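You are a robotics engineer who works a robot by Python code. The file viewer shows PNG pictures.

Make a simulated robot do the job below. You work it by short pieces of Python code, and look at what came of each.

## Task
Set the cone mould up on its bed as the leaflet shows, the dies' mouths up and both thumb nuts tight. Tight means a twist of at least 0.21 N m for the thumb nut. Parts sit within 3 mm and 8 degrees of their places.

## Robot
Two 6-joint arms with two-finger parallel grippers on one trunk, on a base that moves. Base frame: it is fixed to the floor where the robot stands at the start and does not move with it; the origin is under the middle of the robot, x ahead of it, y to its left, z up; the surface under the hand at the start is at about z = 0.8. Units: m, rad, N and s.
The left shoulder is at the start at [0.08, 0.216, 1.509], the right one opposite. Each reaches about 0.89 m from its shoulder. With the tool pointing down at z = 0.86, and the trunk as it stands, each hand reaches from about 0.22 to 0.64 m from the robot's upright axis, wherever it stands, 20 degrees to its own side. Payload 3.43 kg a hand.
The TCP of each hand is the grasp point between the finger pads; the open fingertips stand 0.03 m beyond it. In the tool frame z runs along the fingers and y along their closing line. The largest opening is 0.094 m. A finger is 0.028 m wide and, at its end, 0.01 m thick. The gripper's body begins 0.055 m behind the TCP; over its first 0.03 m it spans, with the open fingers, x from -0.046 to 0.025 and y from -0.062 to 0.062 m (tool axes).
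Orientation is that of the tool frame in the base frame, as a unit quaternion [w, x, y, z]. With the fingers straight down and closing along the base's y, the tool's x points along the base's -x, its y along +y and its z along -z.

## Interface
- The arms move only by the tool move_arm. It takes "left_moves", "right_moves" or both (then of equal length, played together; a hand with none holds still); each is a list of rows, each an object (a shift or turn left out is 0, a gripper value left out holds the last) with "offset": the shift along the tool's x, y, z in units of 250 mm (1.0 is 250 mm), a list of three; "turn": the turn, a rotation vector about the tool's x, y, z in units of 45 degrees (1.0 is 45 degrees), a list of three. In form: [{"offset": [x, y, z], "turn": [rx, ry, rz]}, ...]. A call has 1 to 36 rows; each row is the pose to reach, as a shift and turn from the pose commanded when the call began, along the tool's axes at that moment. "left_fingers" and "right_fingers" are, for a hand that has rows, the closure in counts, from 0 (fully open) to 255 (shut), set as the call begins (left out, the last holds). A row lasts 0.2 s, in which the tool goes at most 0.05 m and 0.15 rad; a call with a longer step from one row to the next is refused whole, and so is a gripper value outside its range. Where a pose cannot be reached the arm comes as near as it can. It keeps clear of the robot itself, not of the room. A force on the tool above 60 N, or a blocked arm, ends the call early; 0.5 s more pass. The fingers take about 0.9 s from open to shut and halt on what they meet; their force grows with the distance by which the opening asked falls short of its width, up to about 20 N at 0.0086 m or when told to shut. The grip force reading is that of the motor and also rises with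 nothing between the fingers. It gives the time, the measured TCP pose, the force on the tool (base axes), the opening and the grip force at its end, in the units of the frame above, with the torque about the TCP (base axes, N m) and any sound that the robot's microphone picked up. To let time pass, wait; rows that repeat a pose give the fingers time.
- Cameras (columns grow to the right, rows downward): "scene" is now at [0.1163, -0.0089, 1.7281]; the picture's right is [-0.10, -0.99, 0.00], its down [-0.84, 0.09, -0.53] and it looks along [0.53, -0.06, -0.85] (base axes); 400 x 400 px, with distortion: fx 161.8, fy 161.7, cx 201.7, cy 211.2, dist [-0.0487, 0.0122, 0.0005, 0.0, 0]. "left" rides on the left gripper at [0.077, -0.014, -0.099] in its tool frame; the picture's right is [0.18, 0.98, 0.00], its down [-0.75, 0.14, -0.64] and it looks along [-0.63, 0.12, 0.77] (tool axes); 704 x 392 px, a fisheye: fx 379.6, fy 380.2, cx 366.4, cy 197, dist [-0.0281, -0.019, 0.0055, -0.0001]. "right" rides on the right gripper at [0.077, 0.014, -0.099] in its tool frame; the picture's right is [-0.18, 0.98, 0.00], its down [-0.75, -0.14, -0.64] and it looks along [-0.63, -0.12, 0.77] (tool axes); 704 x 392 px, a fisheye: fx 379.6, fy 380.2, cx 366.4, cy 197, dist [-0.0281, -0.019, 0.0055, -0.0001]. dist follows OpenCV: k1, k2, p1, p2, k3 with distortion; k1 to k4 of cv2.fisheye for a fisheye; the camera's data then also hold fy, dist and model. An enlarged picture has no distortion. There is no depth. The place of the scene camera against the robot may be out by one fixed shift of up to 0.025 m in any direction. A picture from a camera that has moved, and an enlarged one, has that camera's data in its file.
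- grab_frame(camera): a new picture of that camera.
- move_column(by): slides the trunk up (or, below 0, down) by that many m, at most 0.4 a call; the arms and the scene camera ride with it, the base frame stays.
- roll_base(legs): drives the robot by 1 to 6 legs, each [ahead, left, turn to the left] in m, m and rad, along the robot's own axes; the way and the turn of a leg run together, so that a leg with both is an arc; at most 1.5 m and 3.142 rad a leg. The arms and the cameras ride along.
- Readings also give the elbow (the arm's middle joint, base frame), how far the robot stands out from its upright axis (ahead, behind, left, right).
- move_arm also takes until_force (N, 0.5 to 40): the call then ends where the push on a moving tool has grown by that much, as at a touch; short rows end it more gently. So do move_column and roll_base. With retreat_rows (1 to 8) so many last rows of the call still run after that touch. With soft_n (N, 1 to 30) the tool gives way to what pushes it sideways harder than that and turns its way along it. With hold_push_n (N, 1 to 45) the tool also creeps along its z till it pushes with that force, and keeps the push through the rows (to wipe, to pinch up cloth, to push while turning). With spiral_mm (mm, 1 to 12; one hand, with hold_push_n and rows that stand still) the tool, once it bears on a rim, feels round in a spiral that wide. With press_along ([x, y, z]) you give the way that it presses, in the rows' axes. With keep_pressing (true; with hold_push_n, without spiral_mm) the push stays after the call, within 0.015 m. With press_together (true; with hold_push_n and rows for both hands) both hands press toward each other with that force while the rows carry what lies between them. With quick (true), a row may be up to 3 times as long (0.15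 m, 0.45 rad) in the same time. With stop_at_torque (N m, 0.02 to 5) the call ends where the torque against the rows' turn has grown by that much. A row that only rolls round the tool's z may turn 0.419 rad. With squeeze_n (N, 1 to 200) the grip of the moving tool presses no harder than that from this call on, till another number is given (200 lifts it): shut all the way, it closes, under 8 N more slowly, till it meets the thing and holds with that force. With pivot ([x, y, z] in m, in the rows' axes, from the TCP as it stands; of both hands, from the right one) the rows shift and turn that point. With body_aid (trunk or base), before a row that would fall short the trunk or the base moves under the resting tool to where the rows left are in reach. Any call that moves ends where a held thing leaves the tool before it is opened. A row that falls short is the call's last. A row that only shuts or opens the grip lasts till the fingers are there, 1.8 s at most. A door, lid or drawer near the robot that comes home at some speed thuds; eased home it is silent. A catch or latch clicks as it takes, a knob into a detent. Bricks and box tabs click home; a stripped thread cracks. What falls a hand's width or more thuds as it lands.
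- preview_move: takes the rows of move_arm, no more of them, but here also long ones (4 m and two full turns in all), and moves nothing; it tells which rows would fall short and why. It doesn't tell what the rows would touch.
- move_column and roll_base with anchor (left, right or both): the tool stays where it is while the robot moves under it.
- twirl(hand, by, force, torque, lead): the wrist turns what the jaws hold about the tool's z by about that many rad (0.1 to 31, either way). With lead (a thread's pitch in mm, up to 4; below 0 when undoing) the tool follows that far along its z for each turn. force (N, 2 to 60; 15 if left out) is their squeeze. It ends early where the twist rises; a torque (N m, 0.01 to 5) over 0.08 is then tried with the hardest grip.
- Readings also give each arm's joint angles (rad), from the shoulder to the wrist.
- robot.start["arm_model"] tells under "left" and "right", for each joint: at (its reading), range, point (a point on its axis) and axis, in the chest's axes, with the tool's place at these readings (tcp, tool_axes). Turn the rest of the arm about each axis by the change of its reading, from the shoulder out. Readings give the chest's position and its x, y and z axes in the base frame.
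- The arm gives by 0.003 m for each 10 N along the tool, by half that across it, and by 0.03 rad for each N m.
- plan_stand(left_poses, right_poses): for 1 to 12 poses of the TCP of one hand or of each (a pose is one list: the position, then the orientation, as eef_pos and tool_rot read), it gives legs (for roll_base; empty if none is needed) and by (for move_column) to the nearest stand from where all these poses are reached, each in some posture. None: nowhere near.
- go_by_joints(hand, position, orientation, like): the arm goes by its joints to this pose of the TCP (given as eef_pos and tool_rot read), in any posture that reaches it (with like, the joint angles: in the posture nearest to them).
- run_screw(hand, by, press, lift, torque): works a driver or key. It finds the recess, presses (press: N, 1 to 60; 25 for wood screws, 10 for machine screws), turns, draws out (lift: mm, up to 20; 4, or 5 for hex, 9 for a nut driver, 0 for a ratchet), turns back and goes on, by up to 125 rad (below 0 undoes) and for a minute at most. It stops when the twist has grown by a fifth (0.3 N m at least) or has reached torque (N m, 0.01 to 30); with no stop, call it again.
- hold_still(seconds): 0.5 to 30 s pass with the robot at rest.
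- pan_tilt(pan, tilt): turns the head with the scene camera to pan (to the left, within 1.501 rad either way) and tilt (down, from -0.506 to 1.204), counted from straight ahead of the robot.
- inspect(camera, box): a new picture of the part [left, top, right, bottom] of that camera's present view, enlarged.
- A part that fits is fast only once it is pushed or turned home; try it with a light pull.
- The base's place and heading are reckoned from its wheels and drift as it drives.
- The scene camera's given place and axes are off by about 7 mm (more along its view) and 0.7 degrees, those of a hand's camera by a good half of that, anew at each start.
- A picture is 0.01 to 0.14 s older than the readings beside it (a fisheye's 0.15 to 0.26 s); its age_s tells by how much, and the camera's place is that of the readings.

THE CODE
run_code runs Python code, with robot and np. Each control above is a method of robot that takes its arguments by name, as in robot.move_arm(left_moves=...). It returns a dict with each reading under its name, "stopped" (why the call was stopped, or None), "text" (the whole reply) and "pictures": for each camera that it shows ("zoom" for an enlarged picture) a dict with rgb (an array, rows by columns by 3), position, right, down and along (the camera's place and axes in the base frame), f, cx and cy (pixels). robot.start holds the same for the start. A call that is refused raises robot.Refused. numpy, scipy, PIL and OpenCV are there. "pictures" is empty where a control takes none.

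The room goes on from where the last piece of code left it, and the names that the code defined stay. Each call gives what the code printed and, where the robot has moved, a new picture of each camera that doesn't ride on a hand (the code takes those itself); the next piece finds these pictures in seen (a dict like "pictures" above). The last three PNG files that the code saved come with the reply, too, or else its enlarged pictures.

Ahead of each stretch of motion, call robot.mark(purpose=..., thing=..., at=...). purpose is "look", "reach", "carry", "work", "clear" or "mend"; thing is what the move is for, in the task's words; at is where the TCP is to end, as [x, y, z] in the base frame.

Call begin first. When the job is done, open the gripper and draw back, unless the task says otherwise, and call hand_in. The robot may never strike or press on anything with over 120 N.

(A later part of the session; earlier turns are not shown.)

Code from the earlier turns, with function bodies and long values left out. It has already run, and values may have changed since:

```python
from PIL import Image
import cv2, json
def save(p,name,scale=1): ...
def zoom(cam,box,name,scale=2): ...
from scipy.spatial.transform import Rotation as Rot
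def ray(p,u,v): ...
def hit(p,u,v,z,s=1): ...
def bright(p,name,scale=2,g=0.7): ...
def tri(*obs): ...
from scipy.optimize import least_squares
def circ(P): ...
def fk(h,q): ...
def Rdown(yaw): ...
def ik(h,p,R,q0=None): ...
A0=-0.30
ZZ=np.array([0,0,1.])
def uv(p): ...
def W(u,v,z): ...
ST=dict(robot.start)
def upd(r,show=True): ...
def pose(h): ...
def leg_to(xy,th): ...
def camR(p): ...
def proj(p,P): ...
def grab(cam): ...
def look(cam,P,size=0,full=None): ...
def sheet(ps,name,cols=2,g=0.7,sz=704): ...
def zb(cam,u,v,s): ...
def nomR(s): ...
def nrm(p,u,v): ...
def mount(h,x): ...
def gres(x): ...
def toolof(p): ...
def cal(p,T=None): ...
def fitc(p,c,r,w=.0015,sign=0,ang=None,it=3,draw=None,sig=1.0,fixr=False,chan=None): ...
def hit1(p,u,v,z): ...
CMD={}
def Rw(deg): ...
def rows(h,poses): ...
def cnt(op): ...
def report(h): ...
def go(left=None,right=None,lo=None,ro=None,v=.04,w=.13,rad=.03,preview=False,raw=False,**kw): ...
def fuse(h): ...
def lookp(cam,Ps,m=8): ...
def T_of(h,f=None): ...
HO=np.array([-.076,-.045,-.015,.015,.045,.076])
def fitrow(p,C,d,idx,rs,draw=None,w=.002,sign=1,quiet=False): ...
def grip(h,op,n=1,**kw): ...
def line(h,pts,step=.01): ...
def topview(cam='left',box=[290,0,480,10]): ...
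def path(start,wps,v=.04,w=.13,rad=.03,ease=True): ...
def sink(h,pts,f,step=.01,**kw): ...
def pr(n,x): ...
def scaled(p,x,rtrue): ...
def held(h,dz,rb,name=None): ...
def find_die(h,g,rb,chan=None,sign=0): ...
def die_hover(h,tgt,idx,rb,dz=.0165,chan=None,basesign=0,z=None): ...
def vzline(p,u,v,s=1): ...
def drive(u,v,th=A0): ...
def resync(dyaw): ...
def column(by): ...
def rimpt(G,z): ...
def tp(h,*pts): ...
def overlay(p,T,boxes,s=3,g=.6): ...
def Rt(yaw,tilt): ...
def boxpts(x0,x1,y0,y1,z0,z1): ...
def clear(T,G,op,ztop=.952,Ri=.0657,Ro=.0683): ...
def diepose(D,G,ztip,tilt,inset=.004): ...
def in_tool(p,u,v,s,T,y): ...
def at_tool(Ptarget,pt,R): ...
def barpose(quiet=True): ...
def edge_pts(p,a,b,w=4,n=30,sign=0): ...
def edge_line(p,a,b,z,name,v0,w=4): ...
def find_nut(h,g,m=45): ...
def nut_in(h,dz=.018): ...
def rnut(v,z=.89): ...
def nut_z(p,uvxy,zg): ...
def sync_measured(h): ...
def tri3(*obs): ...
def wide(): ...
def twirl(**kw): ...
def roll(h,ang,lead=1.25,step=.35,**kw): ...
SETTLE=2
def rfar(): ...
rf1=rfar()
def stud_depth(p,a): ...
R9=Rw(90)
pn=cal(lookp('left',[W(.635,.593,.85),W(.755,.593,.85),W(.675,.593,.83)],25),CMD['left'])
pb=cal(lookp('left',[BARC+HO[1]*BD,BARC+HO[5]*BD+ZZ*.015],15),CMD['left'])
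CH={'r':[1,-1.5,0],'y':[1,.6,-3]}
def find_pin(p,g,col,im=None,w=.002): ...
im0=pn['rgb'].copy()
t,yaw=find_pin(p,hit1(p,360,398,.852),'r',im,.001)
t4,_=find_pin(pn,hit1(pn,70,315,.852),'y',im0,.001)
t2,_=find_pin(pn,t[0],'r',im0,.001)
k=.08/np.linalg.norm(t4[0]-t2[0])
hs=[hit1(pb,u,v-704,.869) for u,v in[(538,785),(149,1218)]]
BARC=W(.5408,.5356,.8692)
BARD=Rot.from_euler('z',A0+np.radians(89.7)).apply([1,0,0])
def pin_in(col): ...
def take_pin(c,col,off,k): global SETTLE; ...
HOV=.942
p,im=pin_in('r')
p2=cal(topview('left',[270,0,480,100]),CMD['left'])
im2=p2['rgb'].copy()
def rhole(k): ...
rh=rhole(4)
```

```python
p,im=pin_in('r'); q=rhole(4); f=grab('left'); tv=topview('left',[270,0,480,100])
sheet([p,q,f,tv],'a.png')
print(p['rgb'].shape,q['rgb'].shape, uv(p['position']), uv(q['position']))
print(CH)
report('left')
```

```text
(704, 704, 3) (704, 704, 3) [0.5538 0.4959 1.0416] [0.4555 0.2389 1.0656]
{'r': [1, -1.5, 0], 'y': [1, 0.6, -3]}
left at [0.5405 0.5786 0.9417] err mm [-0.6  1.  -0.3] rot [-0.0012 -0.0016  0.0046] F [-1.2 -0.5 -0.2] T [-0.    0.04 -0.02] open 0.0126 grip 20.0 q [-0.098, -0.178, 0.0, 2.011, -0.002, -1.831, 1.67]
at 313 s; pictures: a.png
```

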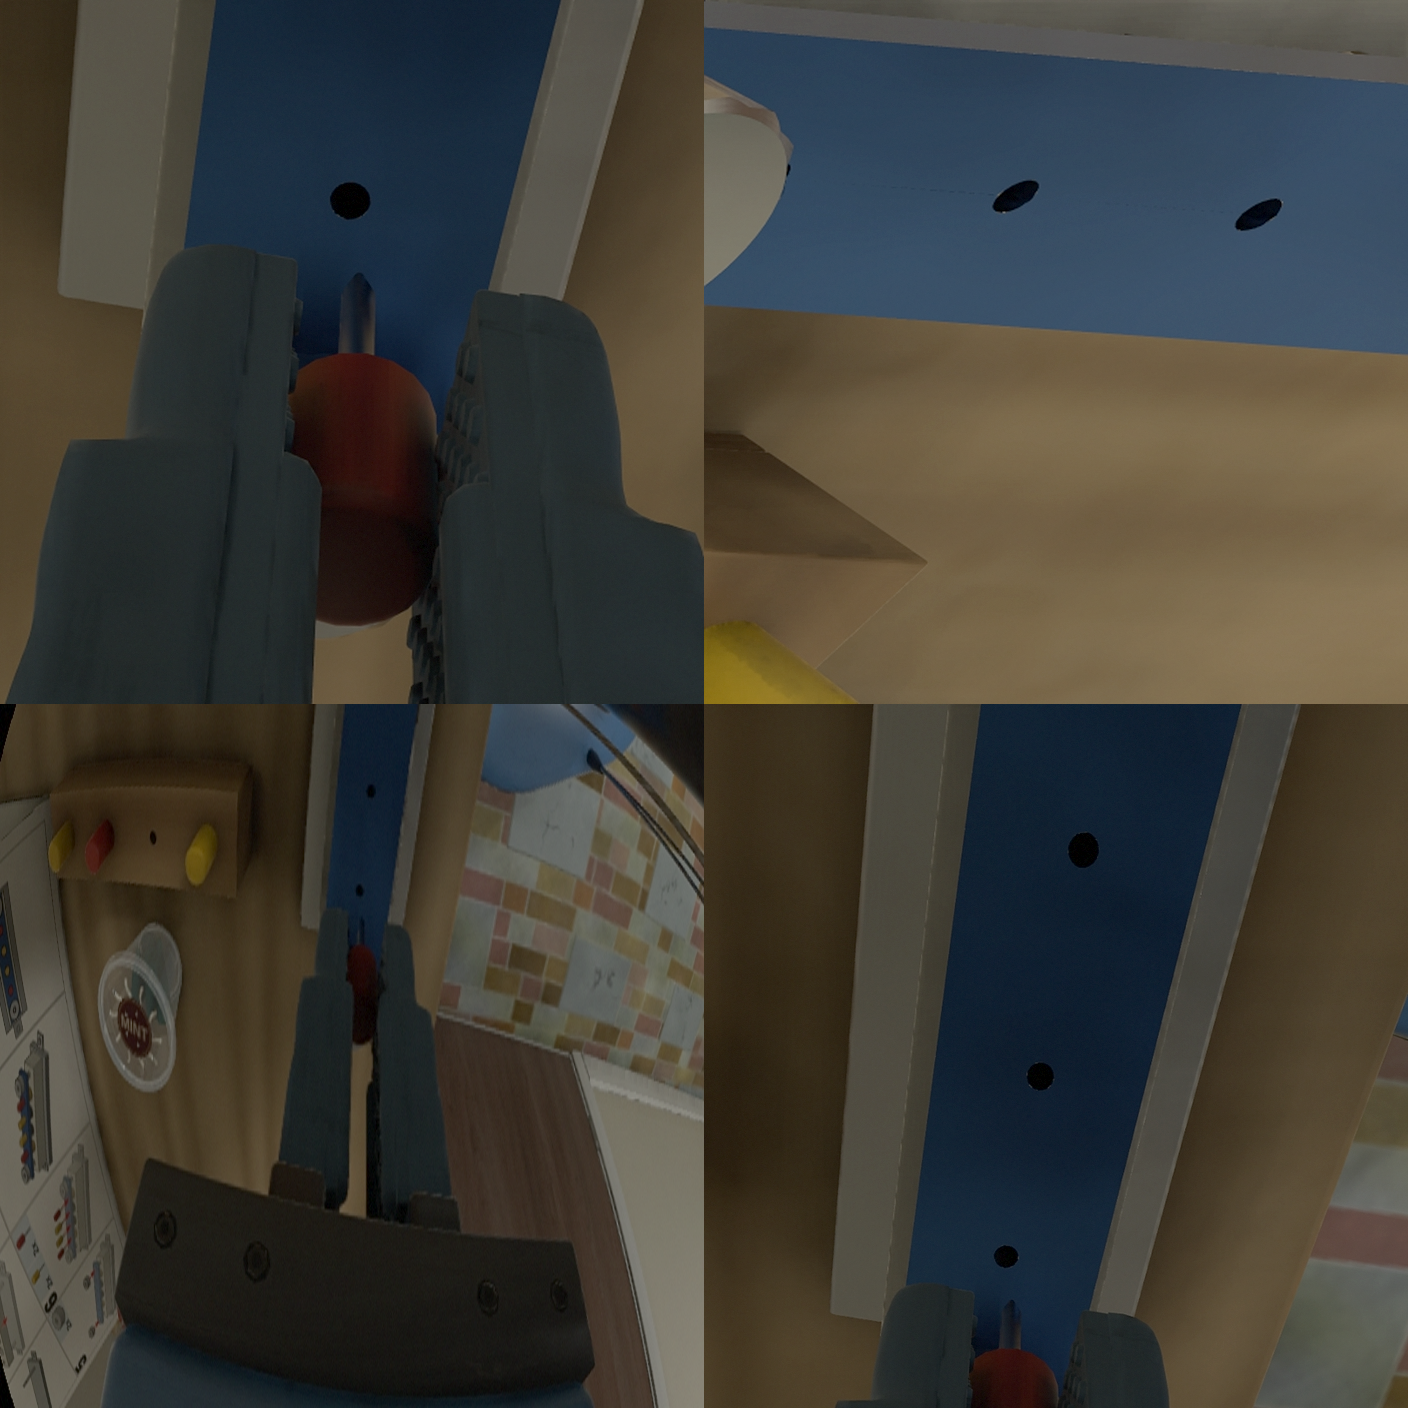

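```python
q=rfar(); im=p['rgb'].copy(); P=CMD['left'][0]
g=W(.541,.5806,.908)
b=pr('base',fitc(p,g,.007,w=.002,sign=-1,chan=CH['r'],ang=-81+np.arange(-55,76,3),draw=im,it=5))
b2=pr('base fix',fitc(p,g,.007,w=.002,sign=-1,chan=CH['r'],ang=-81+np.arange(-55,76,3),it=5,fixr=True))
t=pr('top',fitc(p,g+ZZ*.0195,.006,w=.002,sign=1,ang=99+np.arange(-60,40,3),draw=im,it=5))
h=pr('hole',fitc(p,W(.542,.5795,.8691),.002,w=.001,sign=1,draw=im,it=4))
for z in [.874,.877,.88,.883]: print(z,uv(hit1(p,359,272,z)))
sheet([im,q],'a.png',sz=900)
```

```text
base [0.5408 0.5809 0.908 ] (0.00684, 4e-05)
base fix [0.5408 0.581  0.908 ] (0.007, 4e-05)
top [0.5408 0.5812 0.9275] (0.00636, 3e-05)
hole [0.5419 0.5795 0.8691] (0.00202, 2e-05)
0.874 [0.54   0.5847 0.874 ]
0.877 [0.5403 0.5831 0.877 ]
0.88 [0.5405 0.5815 0.88  ]
0.883 [0.5408 0.58   0.883 ]
at 313 s; pictures: a.png
```

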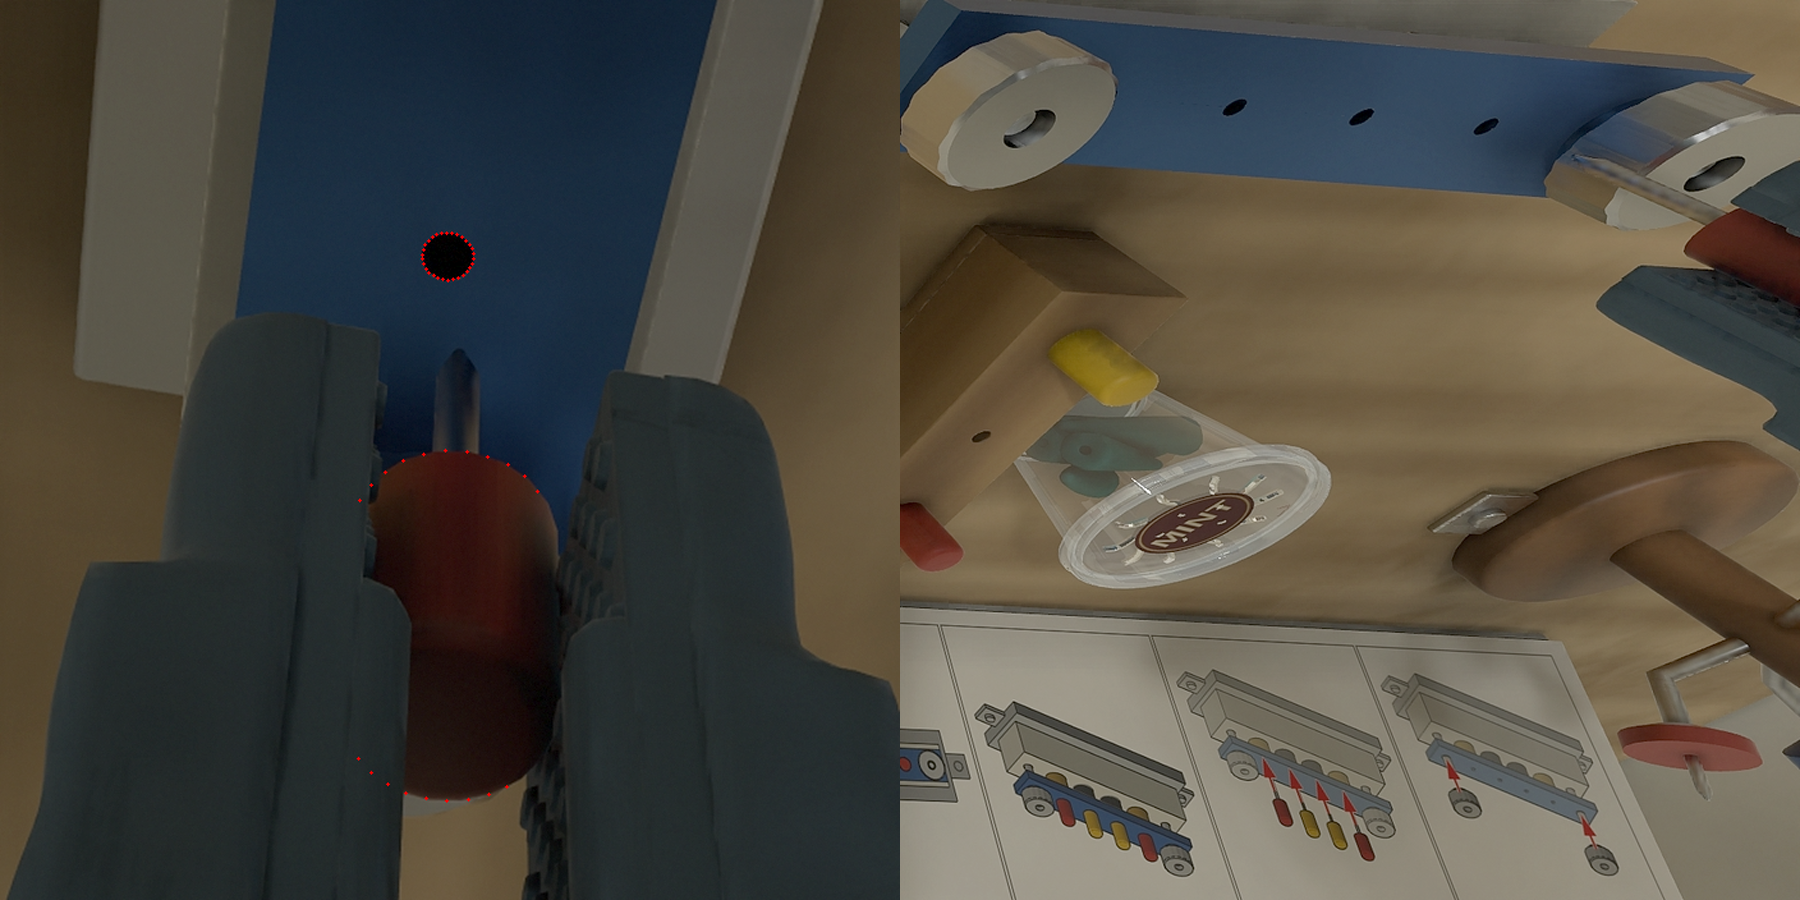

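```python
full=cal(grab('right'),CMD['right']); print(proj(full,np.array([W(.542,.5795,.8691),W(.541,.581,.881),W(.541,.581,.908)])))
x=q['rgb'][60:220,440:680]; x=cv2.resize(x,None,fx=6,fy=6,interpolation=cv2.INTER_CUBIC); Image.fromarray((255*(x/255.)**.7).astype(np.uint8)).save('a.png')
print((proj(q,np.array([W(.5419,.5795,.8691),W(.5407,.581,.881),W(.5408,.581,.908)]))-[440,60]+.5)*6-.5)
```

```text
[[720.8244 154.6657]
 [728.6227 161.4859]
 [744.0654 179.5649]]
[[ 137.1042  277.8823]
 [ 501.144   391.3262]
 [1304.5642  744.3508]]
at 313 s; pictures: a.png
```

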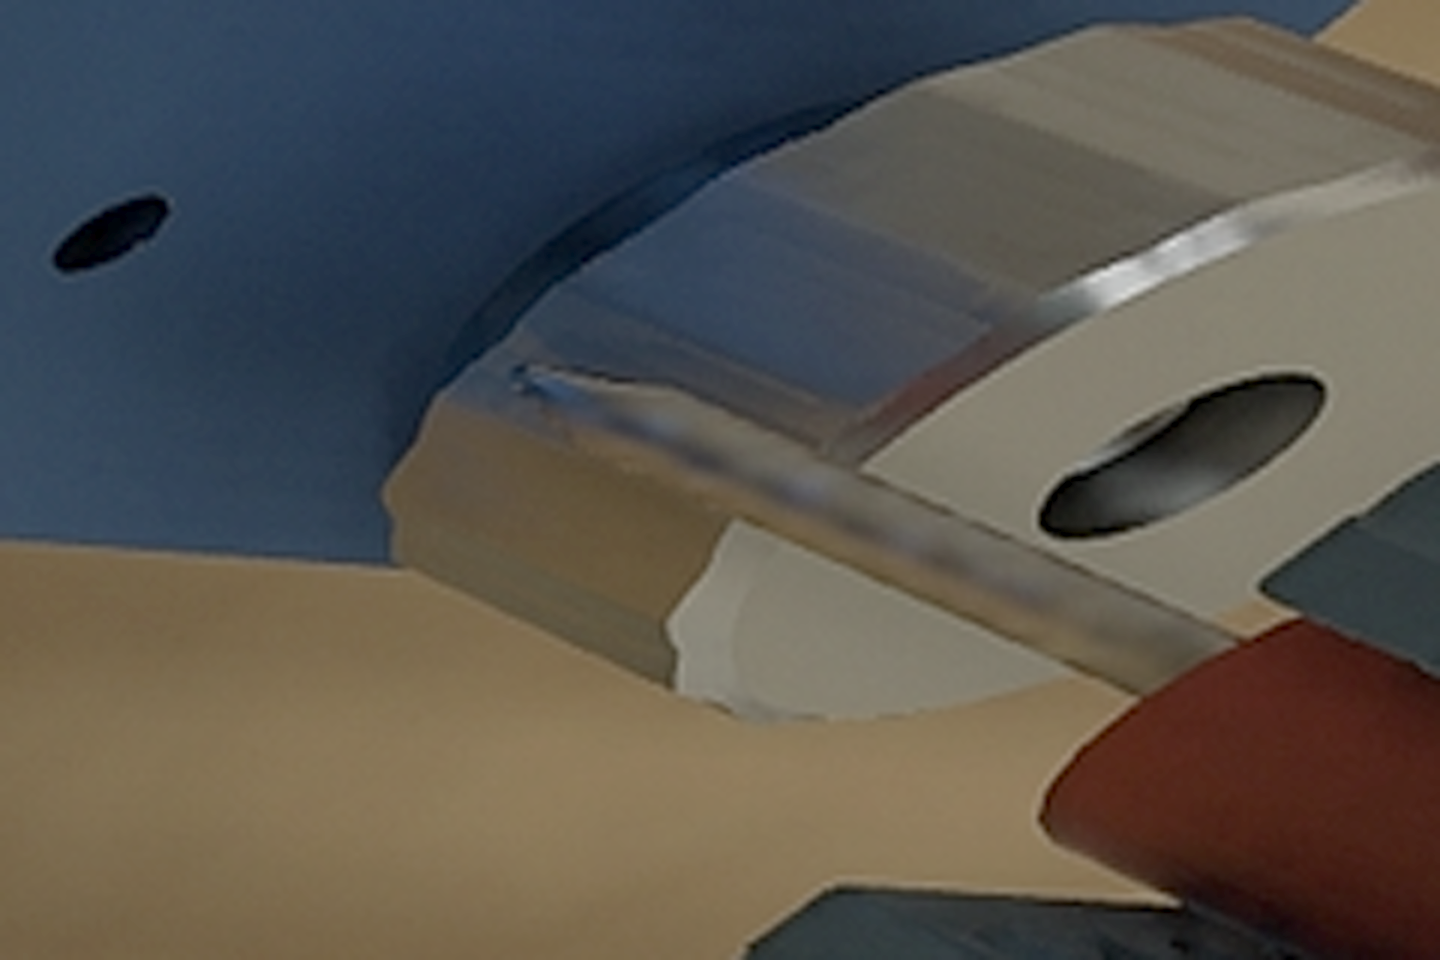

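```python
def rel(p,tipL,holeP,q,tipR,holeR):
    o=proj(q,holeP[None])[0]-np.array(holeR); tR=np.array(tipR)+o
    f=least_squares(lambda x:np.r_[(proj(p,x[None])[0]-tipL),(proj(q,x[None])[0]-tR)*2],holeP+ZZ*.012,x_scale=.001)
    print('tip',uv(f.x),'res',f.fun.round(1),'shift mm',(uv(holeP-f.x)*1e3).round(2)); return f.x
un=lambda a:(np.array(a)+.5)/6-.5+[440,60]
T=rel(p,[359,272],h[0],q,un([517,373]),un([112,234]))
T=rel(p,[359,275],h[0],q,un([517,373]),un([112,234]))
```

```text
tip [0.5408 0.5798 0.8834] res [ 0.6  0.4 -0.4  0.5] shift mm [  1.19  -0.26 -14.31]
tip [0.5408 0.5802 0.8832] res [-0.2 -0.1  0.2 -0.2] shift mm [  1.18  -0.66 -14.09]
at 313 s; pictures: none, as the robot has not moved
```

```python
u_,v_=.5410+.0012,.5776-.0011
robot.mark(purpose='carry',thing='red pin',at=W(u_,v_,.903).tolist())
r=sink('left',[(W(u_,v_,.936),R9),(W(u_,v_,.9015),R9)],3)
p,im=pin_in('r'); q=rfar(); sheet([p,q],'a.png',sz=900)
```

```text
rows 5 t 315.4 stopped stopped in row 5 (left hand): the force on the tool changed by as much as was asked; the commanded pose now lies on the row's line, as far along as the tool got chest z 1.4636 {"left joints allow a turn about the tool's z of": [4.538, -1.222], 'stops so far': '1, the hardest at 73 N', 'stopped in row 5 (left hand)': "the force on the tool changed by as much as was asked; the commanded pose now lies on the row's line, as far along as the tool got"}
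left at [0.5409 0.5775 0.9138] err mm [-1.3  1.  12.3] rot [0.     0.     0.0046] F [-0.   0.7 -0.5] T [ 0.03 -0.01 -0.03] open 0.0126 grip 20.3 q [-0.103, -0.18, 0.0, 1.927, -0.002, -1.745, 1.674]
cmd now [0.5422 0.5765 0.9141]
at 315 s; pictures: scene, a.png
```

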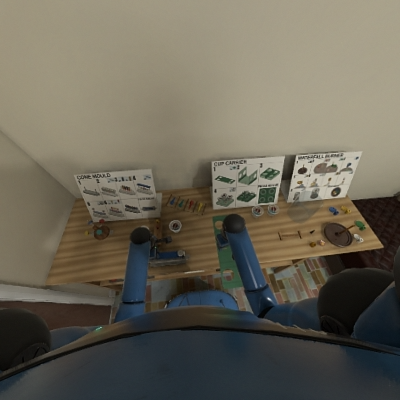

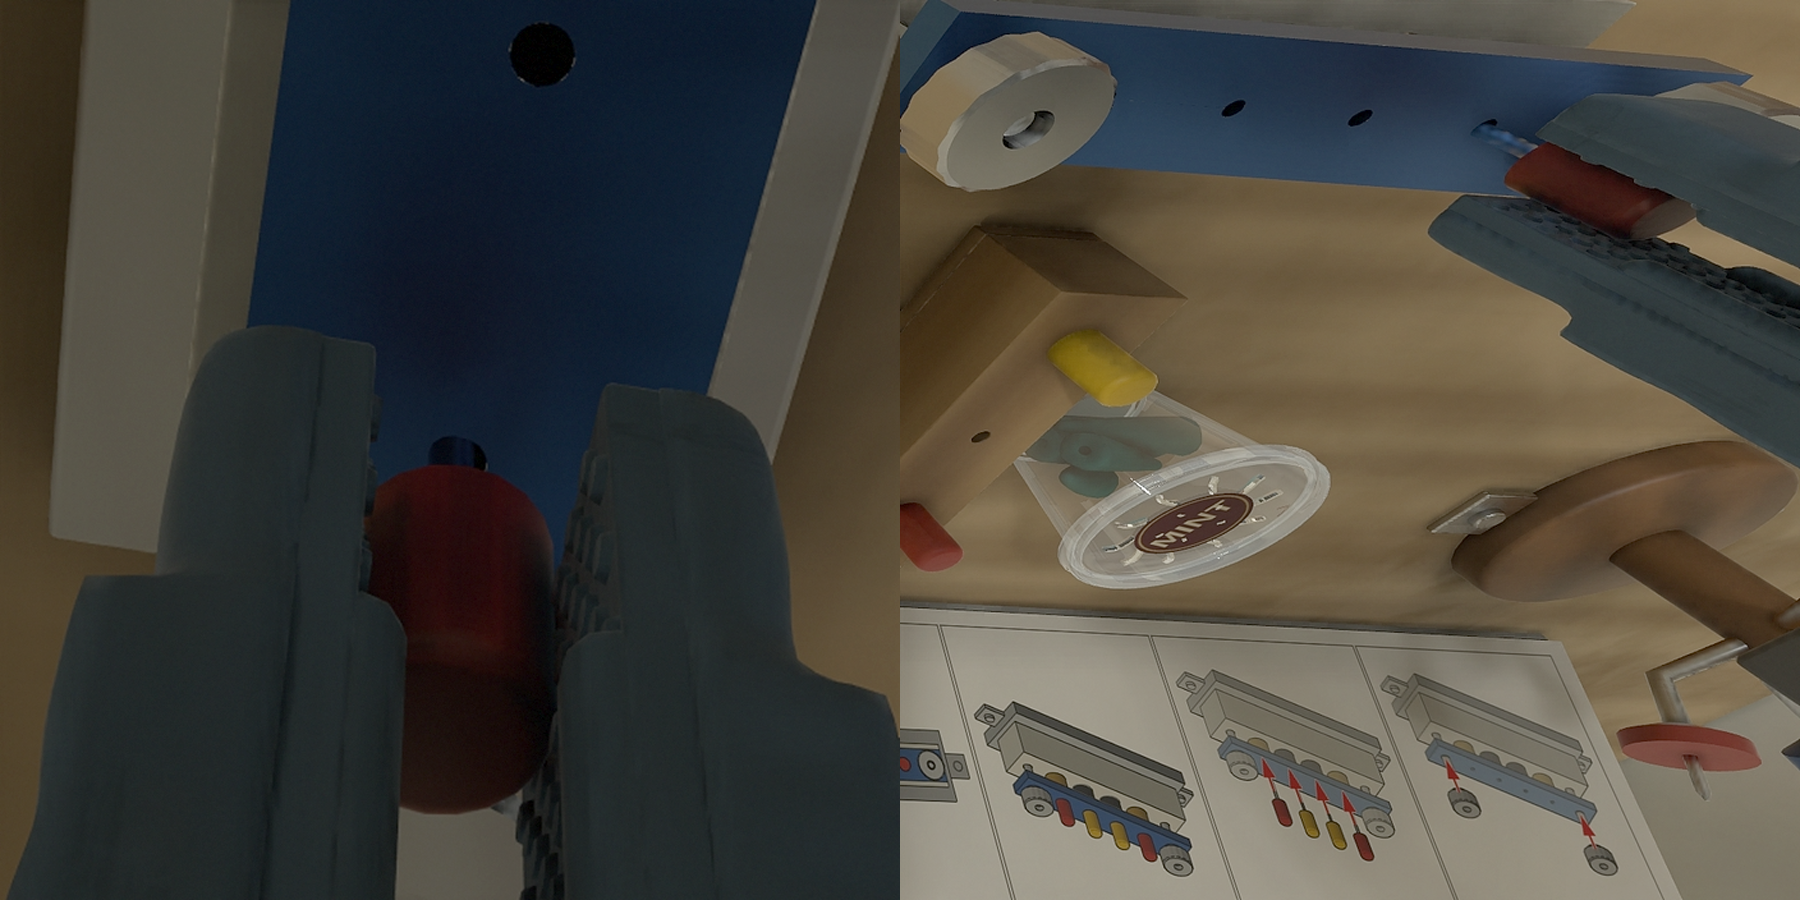

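```python
u_-=.0006
r=sink('left',[(W(u_,v_,.911),R9),(W(u_,v_,.9005),R9)],5)
p,im=pin_in('r'); q=rfar(); sheet([p,q],'a.png',sz=900)
```

```text
rows 3 t 316.3 stopped None chest z 1.4629 {"left joints allow a turn about the tool's z of": [4.538, -1.222], 'stops so far': '1, the hardest at 73 N'}
left at [0.5418 0.5769 0.9023] err mm [0.2 0.4 1.8] rot [ 0.0016 -0.0012  0.0034] F [-0.1  2.6 -0.2] T [0.1  0.01 0.03] open 0.0126 grip 20.1 q [-0.106, -0.183, 0.0, 1.892, -0.005, -1.707, 1.677]
at 316 s; pictures: scene, a.png
```

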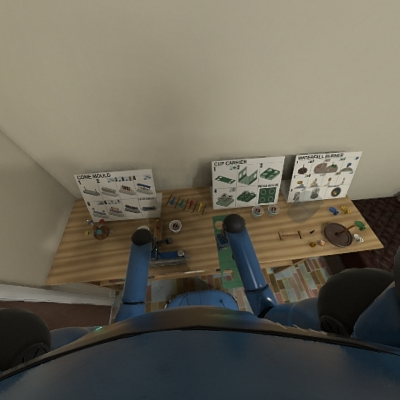

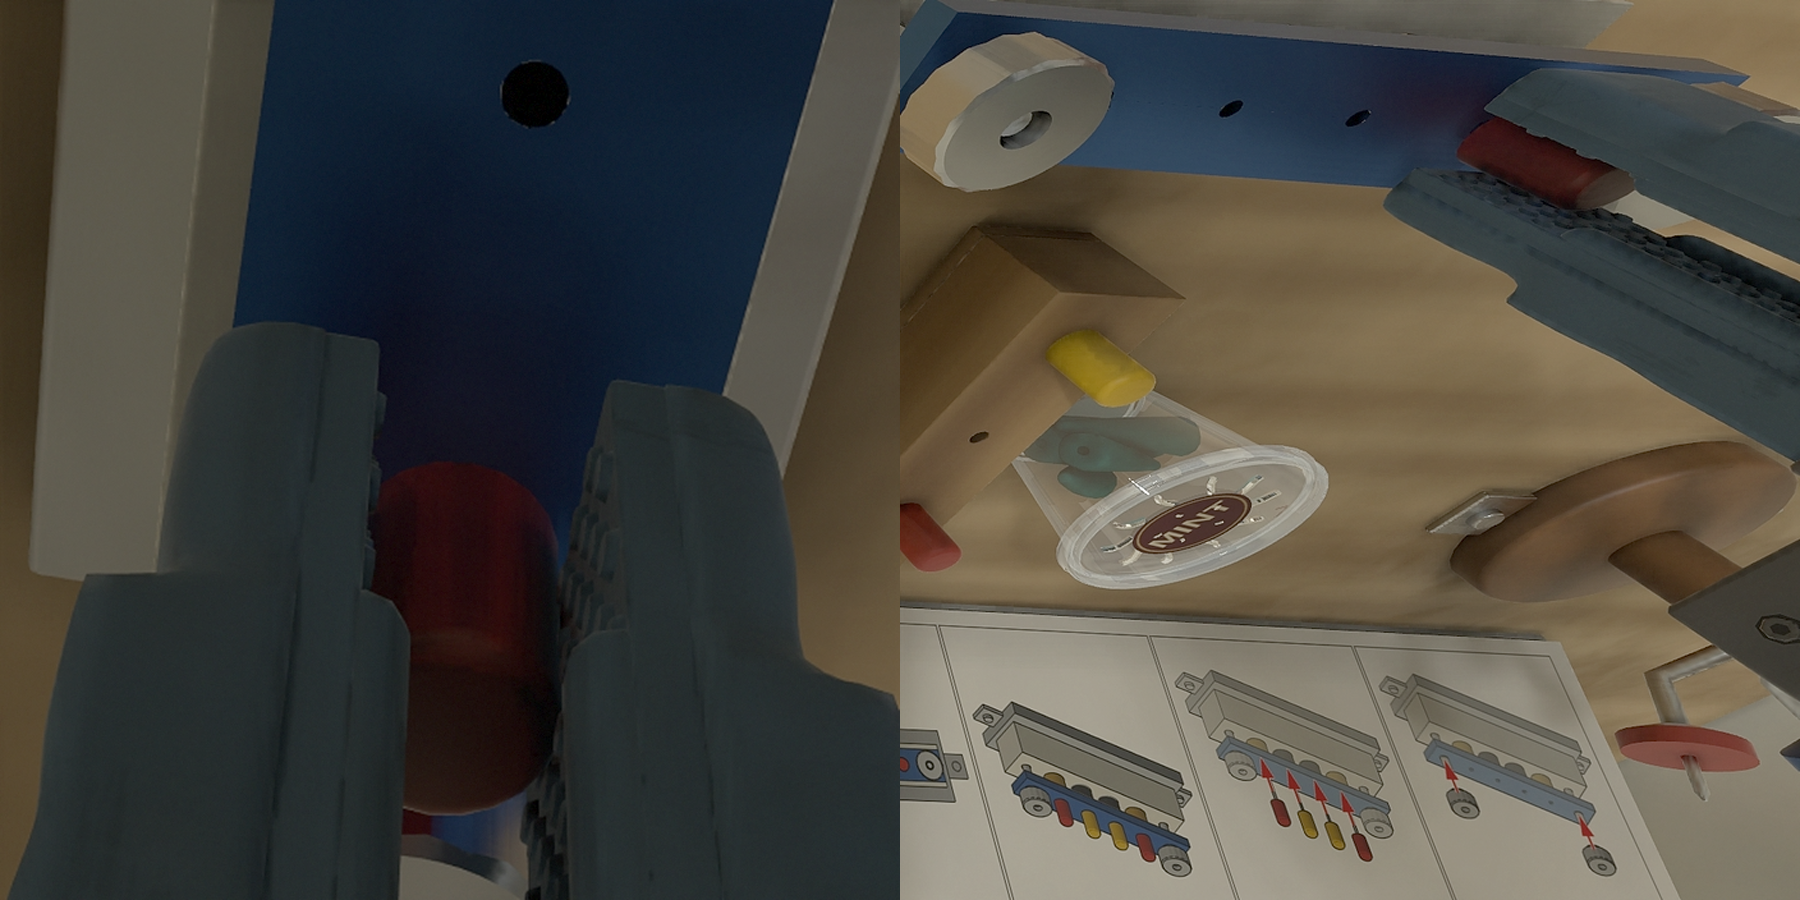

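```python
p,im=pin_in('r'); print(uv(toolof(grab('left'))[0]))
h3=pr('hole3',fitc(p,hit1(p,535*704/900,94*704/900,.8691),.002,w=.001,sign=1,draw=im,it=4))
for z in [.8691,.871]:
    b=pr('base',fitc(p,W(.5414,.579,z),.007,w=.002,sign=-1,chan=CH['r'],ang=-81+np.arange(-45,70,3),draw=im,it=5,fixr=True))
r=upd(robot.hold_still(seconds=.5)); report('left')
sheet([im],'a.png',cols=1)
```

```text
[0.5411 0.5761 0.9037]
hole3 [0.5422 0.547  0.8691] (0.00192, 2e-05)
base [0.5416 0.5784 0.8691] (0.007, 5e-05)
base [0.5418 0.5773 0.871 ] (0.007, 5e-05)
left at [0.5418 0.5769 0.9022] err mm [0.2 0.4 1.7] rot [ 0.0016 -0.0012  0.0034] F [0.9 4.3 0.8] T [ 0.11 -0.02  0.01] open 0.0126 grip 19.8 q [-0.106, -0.183, 0.0, 1.892, -0.005, -1.707, 1.677]
at 317 s; pictures: scene, a.png
```

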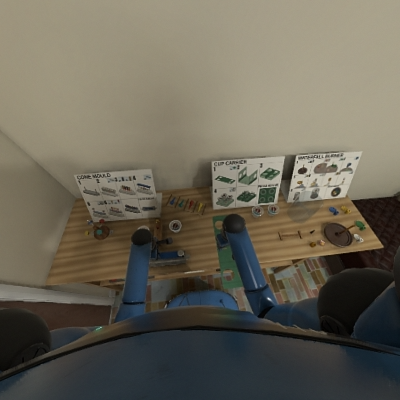

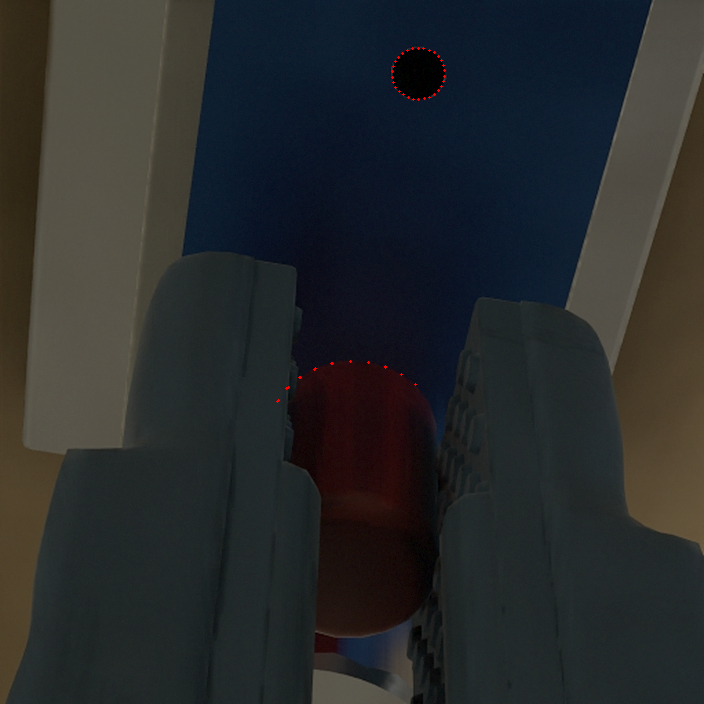

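```python
robot.mark(purpose='clear',thing='red pin',at=W(u_,v_,.94).tolist())
grip('left',.026)
p,im=pin_in('r'); q=rfar()
h3=pr('hole3',fitc(p,h3[0],.002,w=.002,sign=1,draw=im,it=5))
for z in [.8691,.871]:
    b=pr('base',fitc(p,W(.5414,.578,z),.007,w=.002,sign=-1,chan=CH['r'],ang=-81+np.arange(-60,70,3),draw=im,it=5,fixr=True))
sheet([im,q],'a.png',sz=900)
```

```text
grip t 317.7 None {'left_mean force': [0.38, 1.4, 0.21], 'right_mean force': [-0.09, 0.08, 0.03], 'stops so far': '1, the hardest at 73 N'}
left at [0.5409 0.576  0.901 ] err mm [-0.7 -0.5  0.5] rot [-0.0012 -0.0016  0.0034] F [ 0.2 -0.6  0.3] T [ 0.   -0.01  0.01] open 0.0262 grip 0.1 q [-0.106, -0.183, 0.0, 1.89, 0.0, -1.705, 1.677]
hole3 [0.5415 0.5464 0.8691] (0.00216, 0.00029)
base [0.5416 0.58   0.8691] (0.007, 3e-05)
base [0.5418 0.5789 0.871 ] (0.007, 3e-05)
at 318 s; pictures: scene, a.png
```

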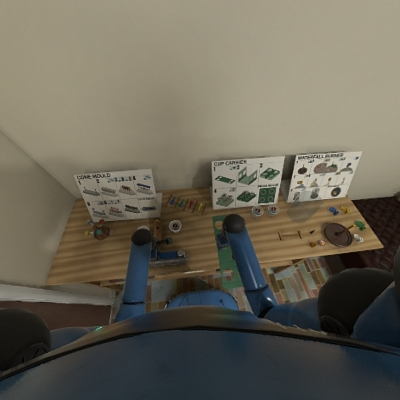

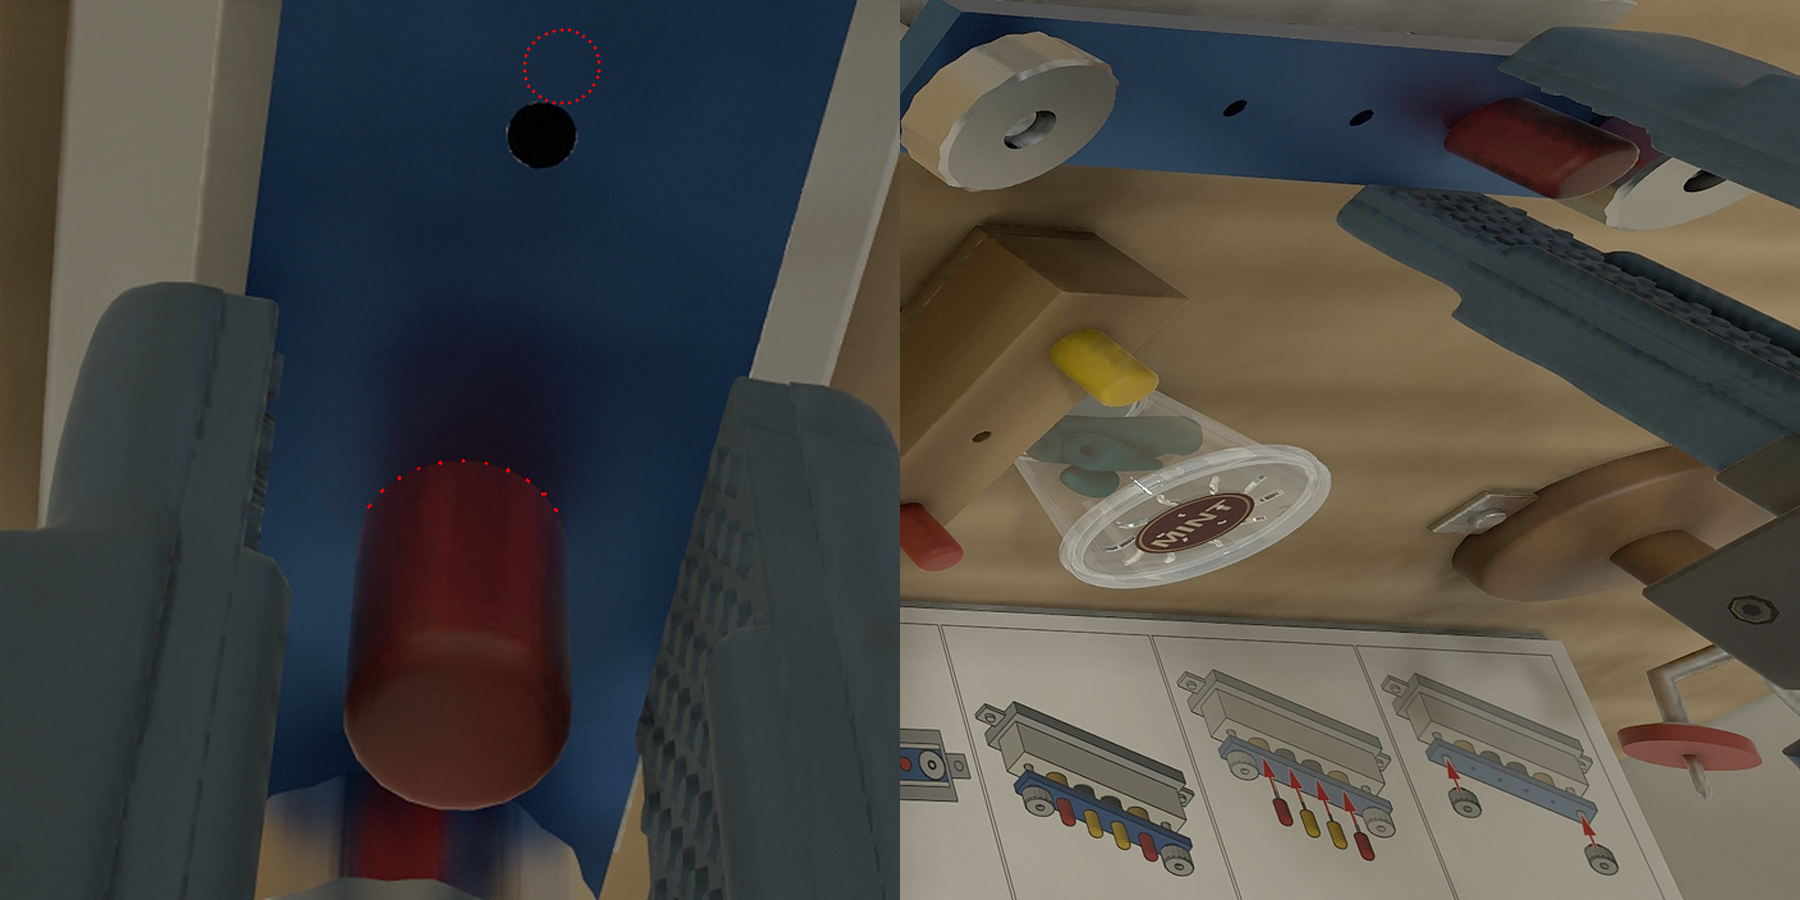

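```python
h3=pr('hole3',fitc(p,hit1(p,542*704/900,134*704/900,.8691),.002,w=.001,sign=1,it=4))
def to_pin(uu,off,col):
    global SETTLE
    SETTLE=2; c=uv(CMD['left'][0])
    robot.mark(purpose='reach',thing={'r':'red pin','y':'yellow pin'}[col],at=W(uu,.5917-off,.8675).tolist())
    go(left=[(W(c[0],c[1],.942),R9),(W(uu-.01,.5917-off,.938),R9),(W(uu,.5917-off,.896),R9)],v=.035,rad=.012)
    p=cal(lookp('left',[W(uu,.5917,.8335),W(uu,.5917,.87)],35),CMD['left']); im=p['rgb'].copy()
    b=pr('base',fitc(p,W(uu,.5917,.8335),.007,w=.003,sign=-1,chan=CH[col],ang=-81+np.arange(-70,71,3),draw=im,it=6))
    t=pr('top',fitc(p,W(uu,.5917,.853),.0064,w=.003,sign=-1,chan=CH[col],ang=99+np.arange(-80,81,3),draw=im,it=6))
    sheet([im,rfar()],'a.png',sz=900); return p,b,t
p,b,t=to_pin(.636,0,'y')
```

```text
hole3 [0.5419 0.5507 0.8691] (0.00199, 2e-05)
rows 9 t 319.6 stopped None chest z 1.4622 {'left_mean force': [0.19, -0.25, -0.63], 'right_mean force': [-0.17, 0.49, -0.1], "left joints allow a turn about the tool's z of": [4.538, -1.396], 'stops so far': '1, the hardest at 73 N'}
left at [0.6357 0.5923 0.8965] err mm [-0.3  0.6  0.5] rot [-0.0012 -0.0016  0.0034] F [-0.4  0.1 -0.3] T [-0.02  0.03 -0.02] open 0.0262 grip 0.1 q [-0.04, 0.075, 0.0, 1.602, 0.0, -1.676, 1.613]
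base [0.6356 0.5922 0.8335] (0.007, 2e-05)
top [0.6356 0.5918 0.853 ] (0.00671, 2e-05)
at 320 s; pictures: scene, a.png
```

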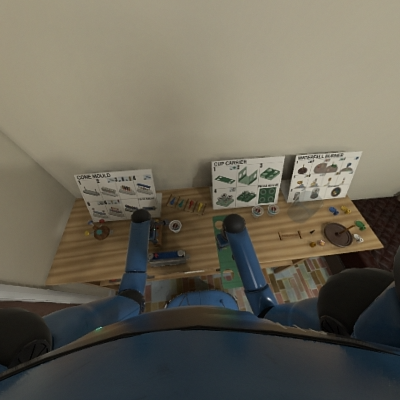

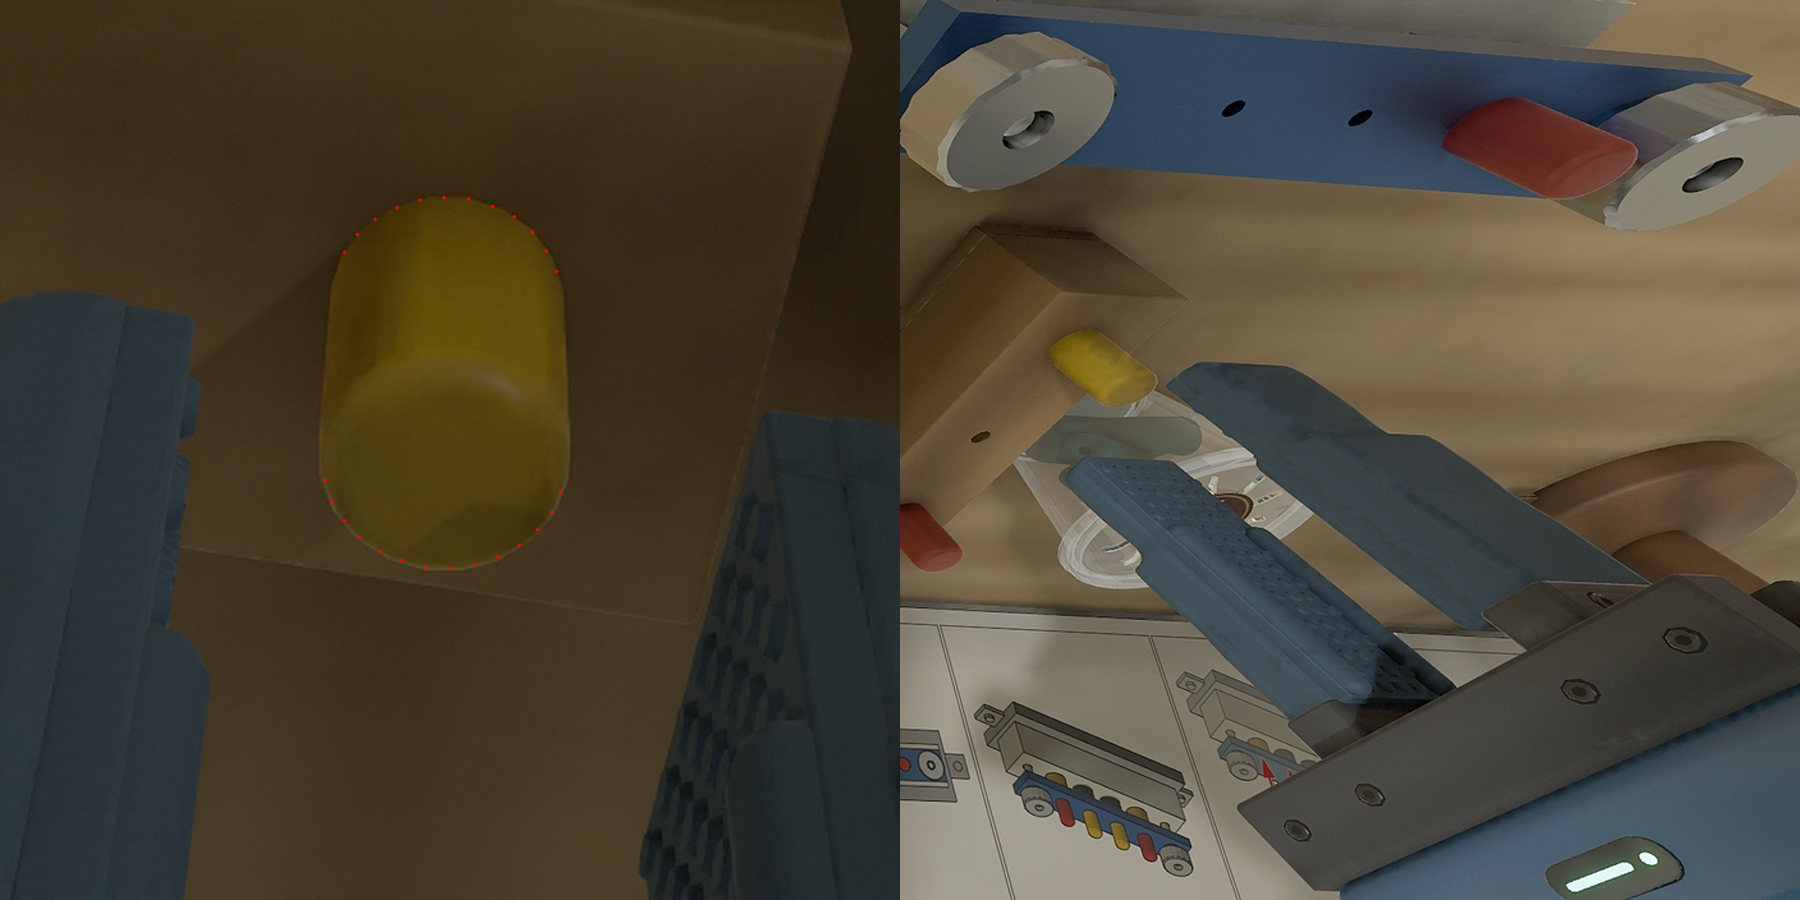

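```python
BARC=W(.5416,.5350,.8691); BARD=(W(.5418,.58,0)-W(.5414,.49,0)); BARD/=np.linalg.norm(BARD)
def aim(col,k,off):
    p,im=pin_in(col); c=uv(CMD['left'][0]); g=W(c[0],c[1]+off,c[2]-.034)
    b=pr('base',fitc(p,g,.007,w=.002,sign=-1,chan=CH[col],ang=-81+np.arange(-45,70,3),draw=im,it=5,fixr=True))
    t=pr('top',fitc(p,g+ZZ*.0195,.0064,w=.002,sign=0,ang=99+np.arange(-60,35,3),draw=im,it=5,fixr=True))
    h=pr('hole',fitc(p,BARC+HO[k]*BARD,.002,w=.0018,sign=1,draw=im,it=6))
    q=rfar(); c0=proj(q,(h[0]+ZZ*.015)[None])[0].astype(int); o=np.array([max(c0[0]-75,0),max(c0[1]-75,0)])
    x=cv2.resize(q['rgb'][o[1]:o[1]+150,o[0]:o[0]+150],(704,704),interpolation=cv2.INTER_CUBIC)
    sheet([im,x],'a.png'); un=lambda a:(np.array(a)-[704,0]+.5)*150/704-.5+o
    return p,q,b,h,un
take_pin((.6357,.592),'y',0,3)
p,q,b,h,un=aim('y',3,0)
```

```text
rows 5 t 320.9 stopped None chest z 1.4622 {"left joints allow a turn about the tool's z of": [4.538, -1.396], 'stops so far': '1, the hardest at 73 N'}
left at [0.6357 0.5923 0.8686] err mm [0.  0.3 1.1] rot [-0.0012 -0.0016  0.0034] F [ 0.9 -0.9  0.6] T [0.01 0.03 0.01] open 0.0262 grip 0.1 q [-0.038, 0.077, 0.0, 1.51, 0.0, -1.587, 1.609]
grip t 322.0 None {'left_mean force': [0.07, 0.0, 0.06], 'right_mean force': [-0.06, -0.09, 0.1], 'stops so far': '1, the hardest at 73 N'}
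left at [0.6337 0.5928 0.868 ] err mm [-2.   0.8  0.5] rot [-0.0012 -0.0016  0.0034] F [ 0.1 -0.1  0.4] T [-0.02  0.    0.01] open 0.0126 grip 20.1 q [-0.038, 0.075, 0.0, 1.515, 0.0, -1.588, 1.609]
rows 11 t 324.4 stopped None chest z 1.4622 {'left_mean force': [-0.07, -0.05, -0.09], 'right_mean force': [-0.17, -0.07, -0.04], "left joints allow a turn about the tool's z of": [4.712, -1.222], 'stops so far': '1, the hardest at 73 N'}
left at [0.5405 0.5505 0.9443] err mm [-1.2  0.5  2.3] rot [-0.0012 -0.0016  0.0034] F [-0.  -0.2 -0.5] T [0.03 0.01 0.  ] open 0.0126 grip 19.9 q [-0.194, -0.164, 0.0, 2.002, 0.0, -1.836, 1.766]
base [0.5416 0.5492 0.908 ] (0.007, 4e-05)
top [0.5417 0.5492 0.9275] (0.0064, 4e-05)
hole [0.5423 0.5497 0.8691] (0.002, 2e-05)
at 324 s; pictures: scene, a.png
```

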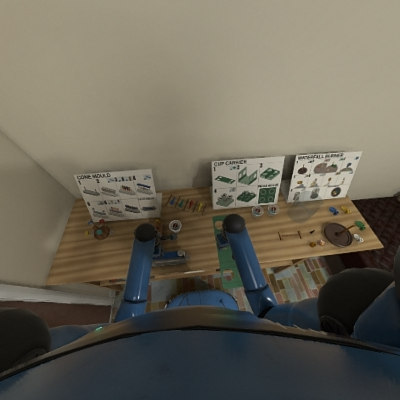

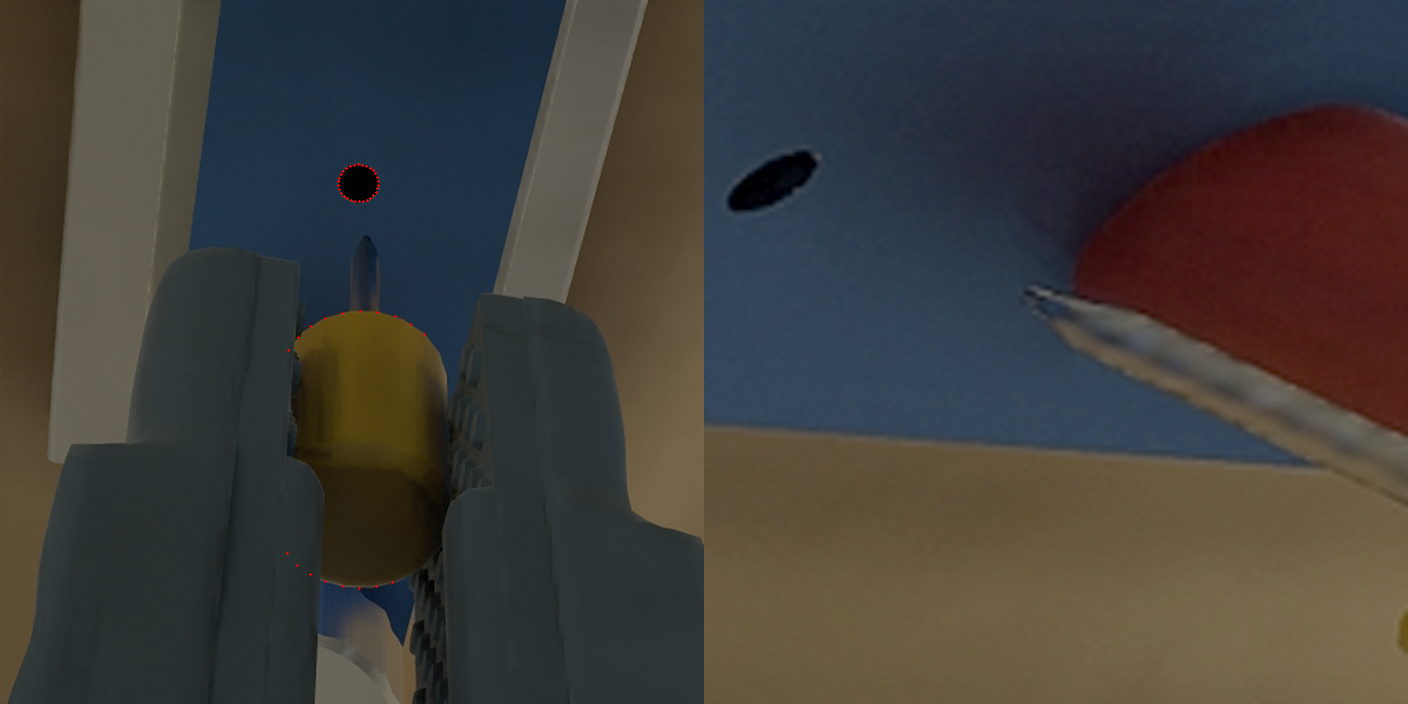

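```python
T=rel(p,[366,238],h[0],q,un([1029,291]),un([772,181])); print(uv(CMD['left'][0]), uv(toolof(grab('left'))[0]))
```

```text
tip [0.5416 0.5484 0.8832] res [ 0.9  0.7 -0.8  0.8] shift mm [  0.76   1.27 -14.11]
[0.5417 0.55   0.942 ] [0.5409 0.5502 0.9435]
at 324 s; pictures: none, as the robot has not moved
```

```python
u_,v_=.5417+.0004,.55+.0011
robot.mark(purpose='carry',thing='yellow pin',at=W(u_,v_,.902).tolist())
r=sink('left',[(W(u_,v_,.935),R9),(W(u_,v_,.9015),R9)],5)
p,im=pin_in('y'); q=rfar(); sheet([p,q],'a.png',sz=900)
```

```text
rows 5 t 326.5 stopped None chest z 1.4623 {"left joints allow a turn about the tool's z of": [4.712, -1.222], 'stops so far': '1, the hardest at 73 N'}
left at [0.5417 0.5513 0.9012] err mm [-0.4  0.2 -0.3] rot [-0.0012 -0.0016  0.0034] F [ 0.3 -1.1  2.6] T [ 0.01  0.01 -0.01] open 0.0126 grip 19.9 q [-0.192, -0.173, 0.0, 1.883, -0.002, -1.709, 1.763]
at 327 s; pictures: scene, a.png
```

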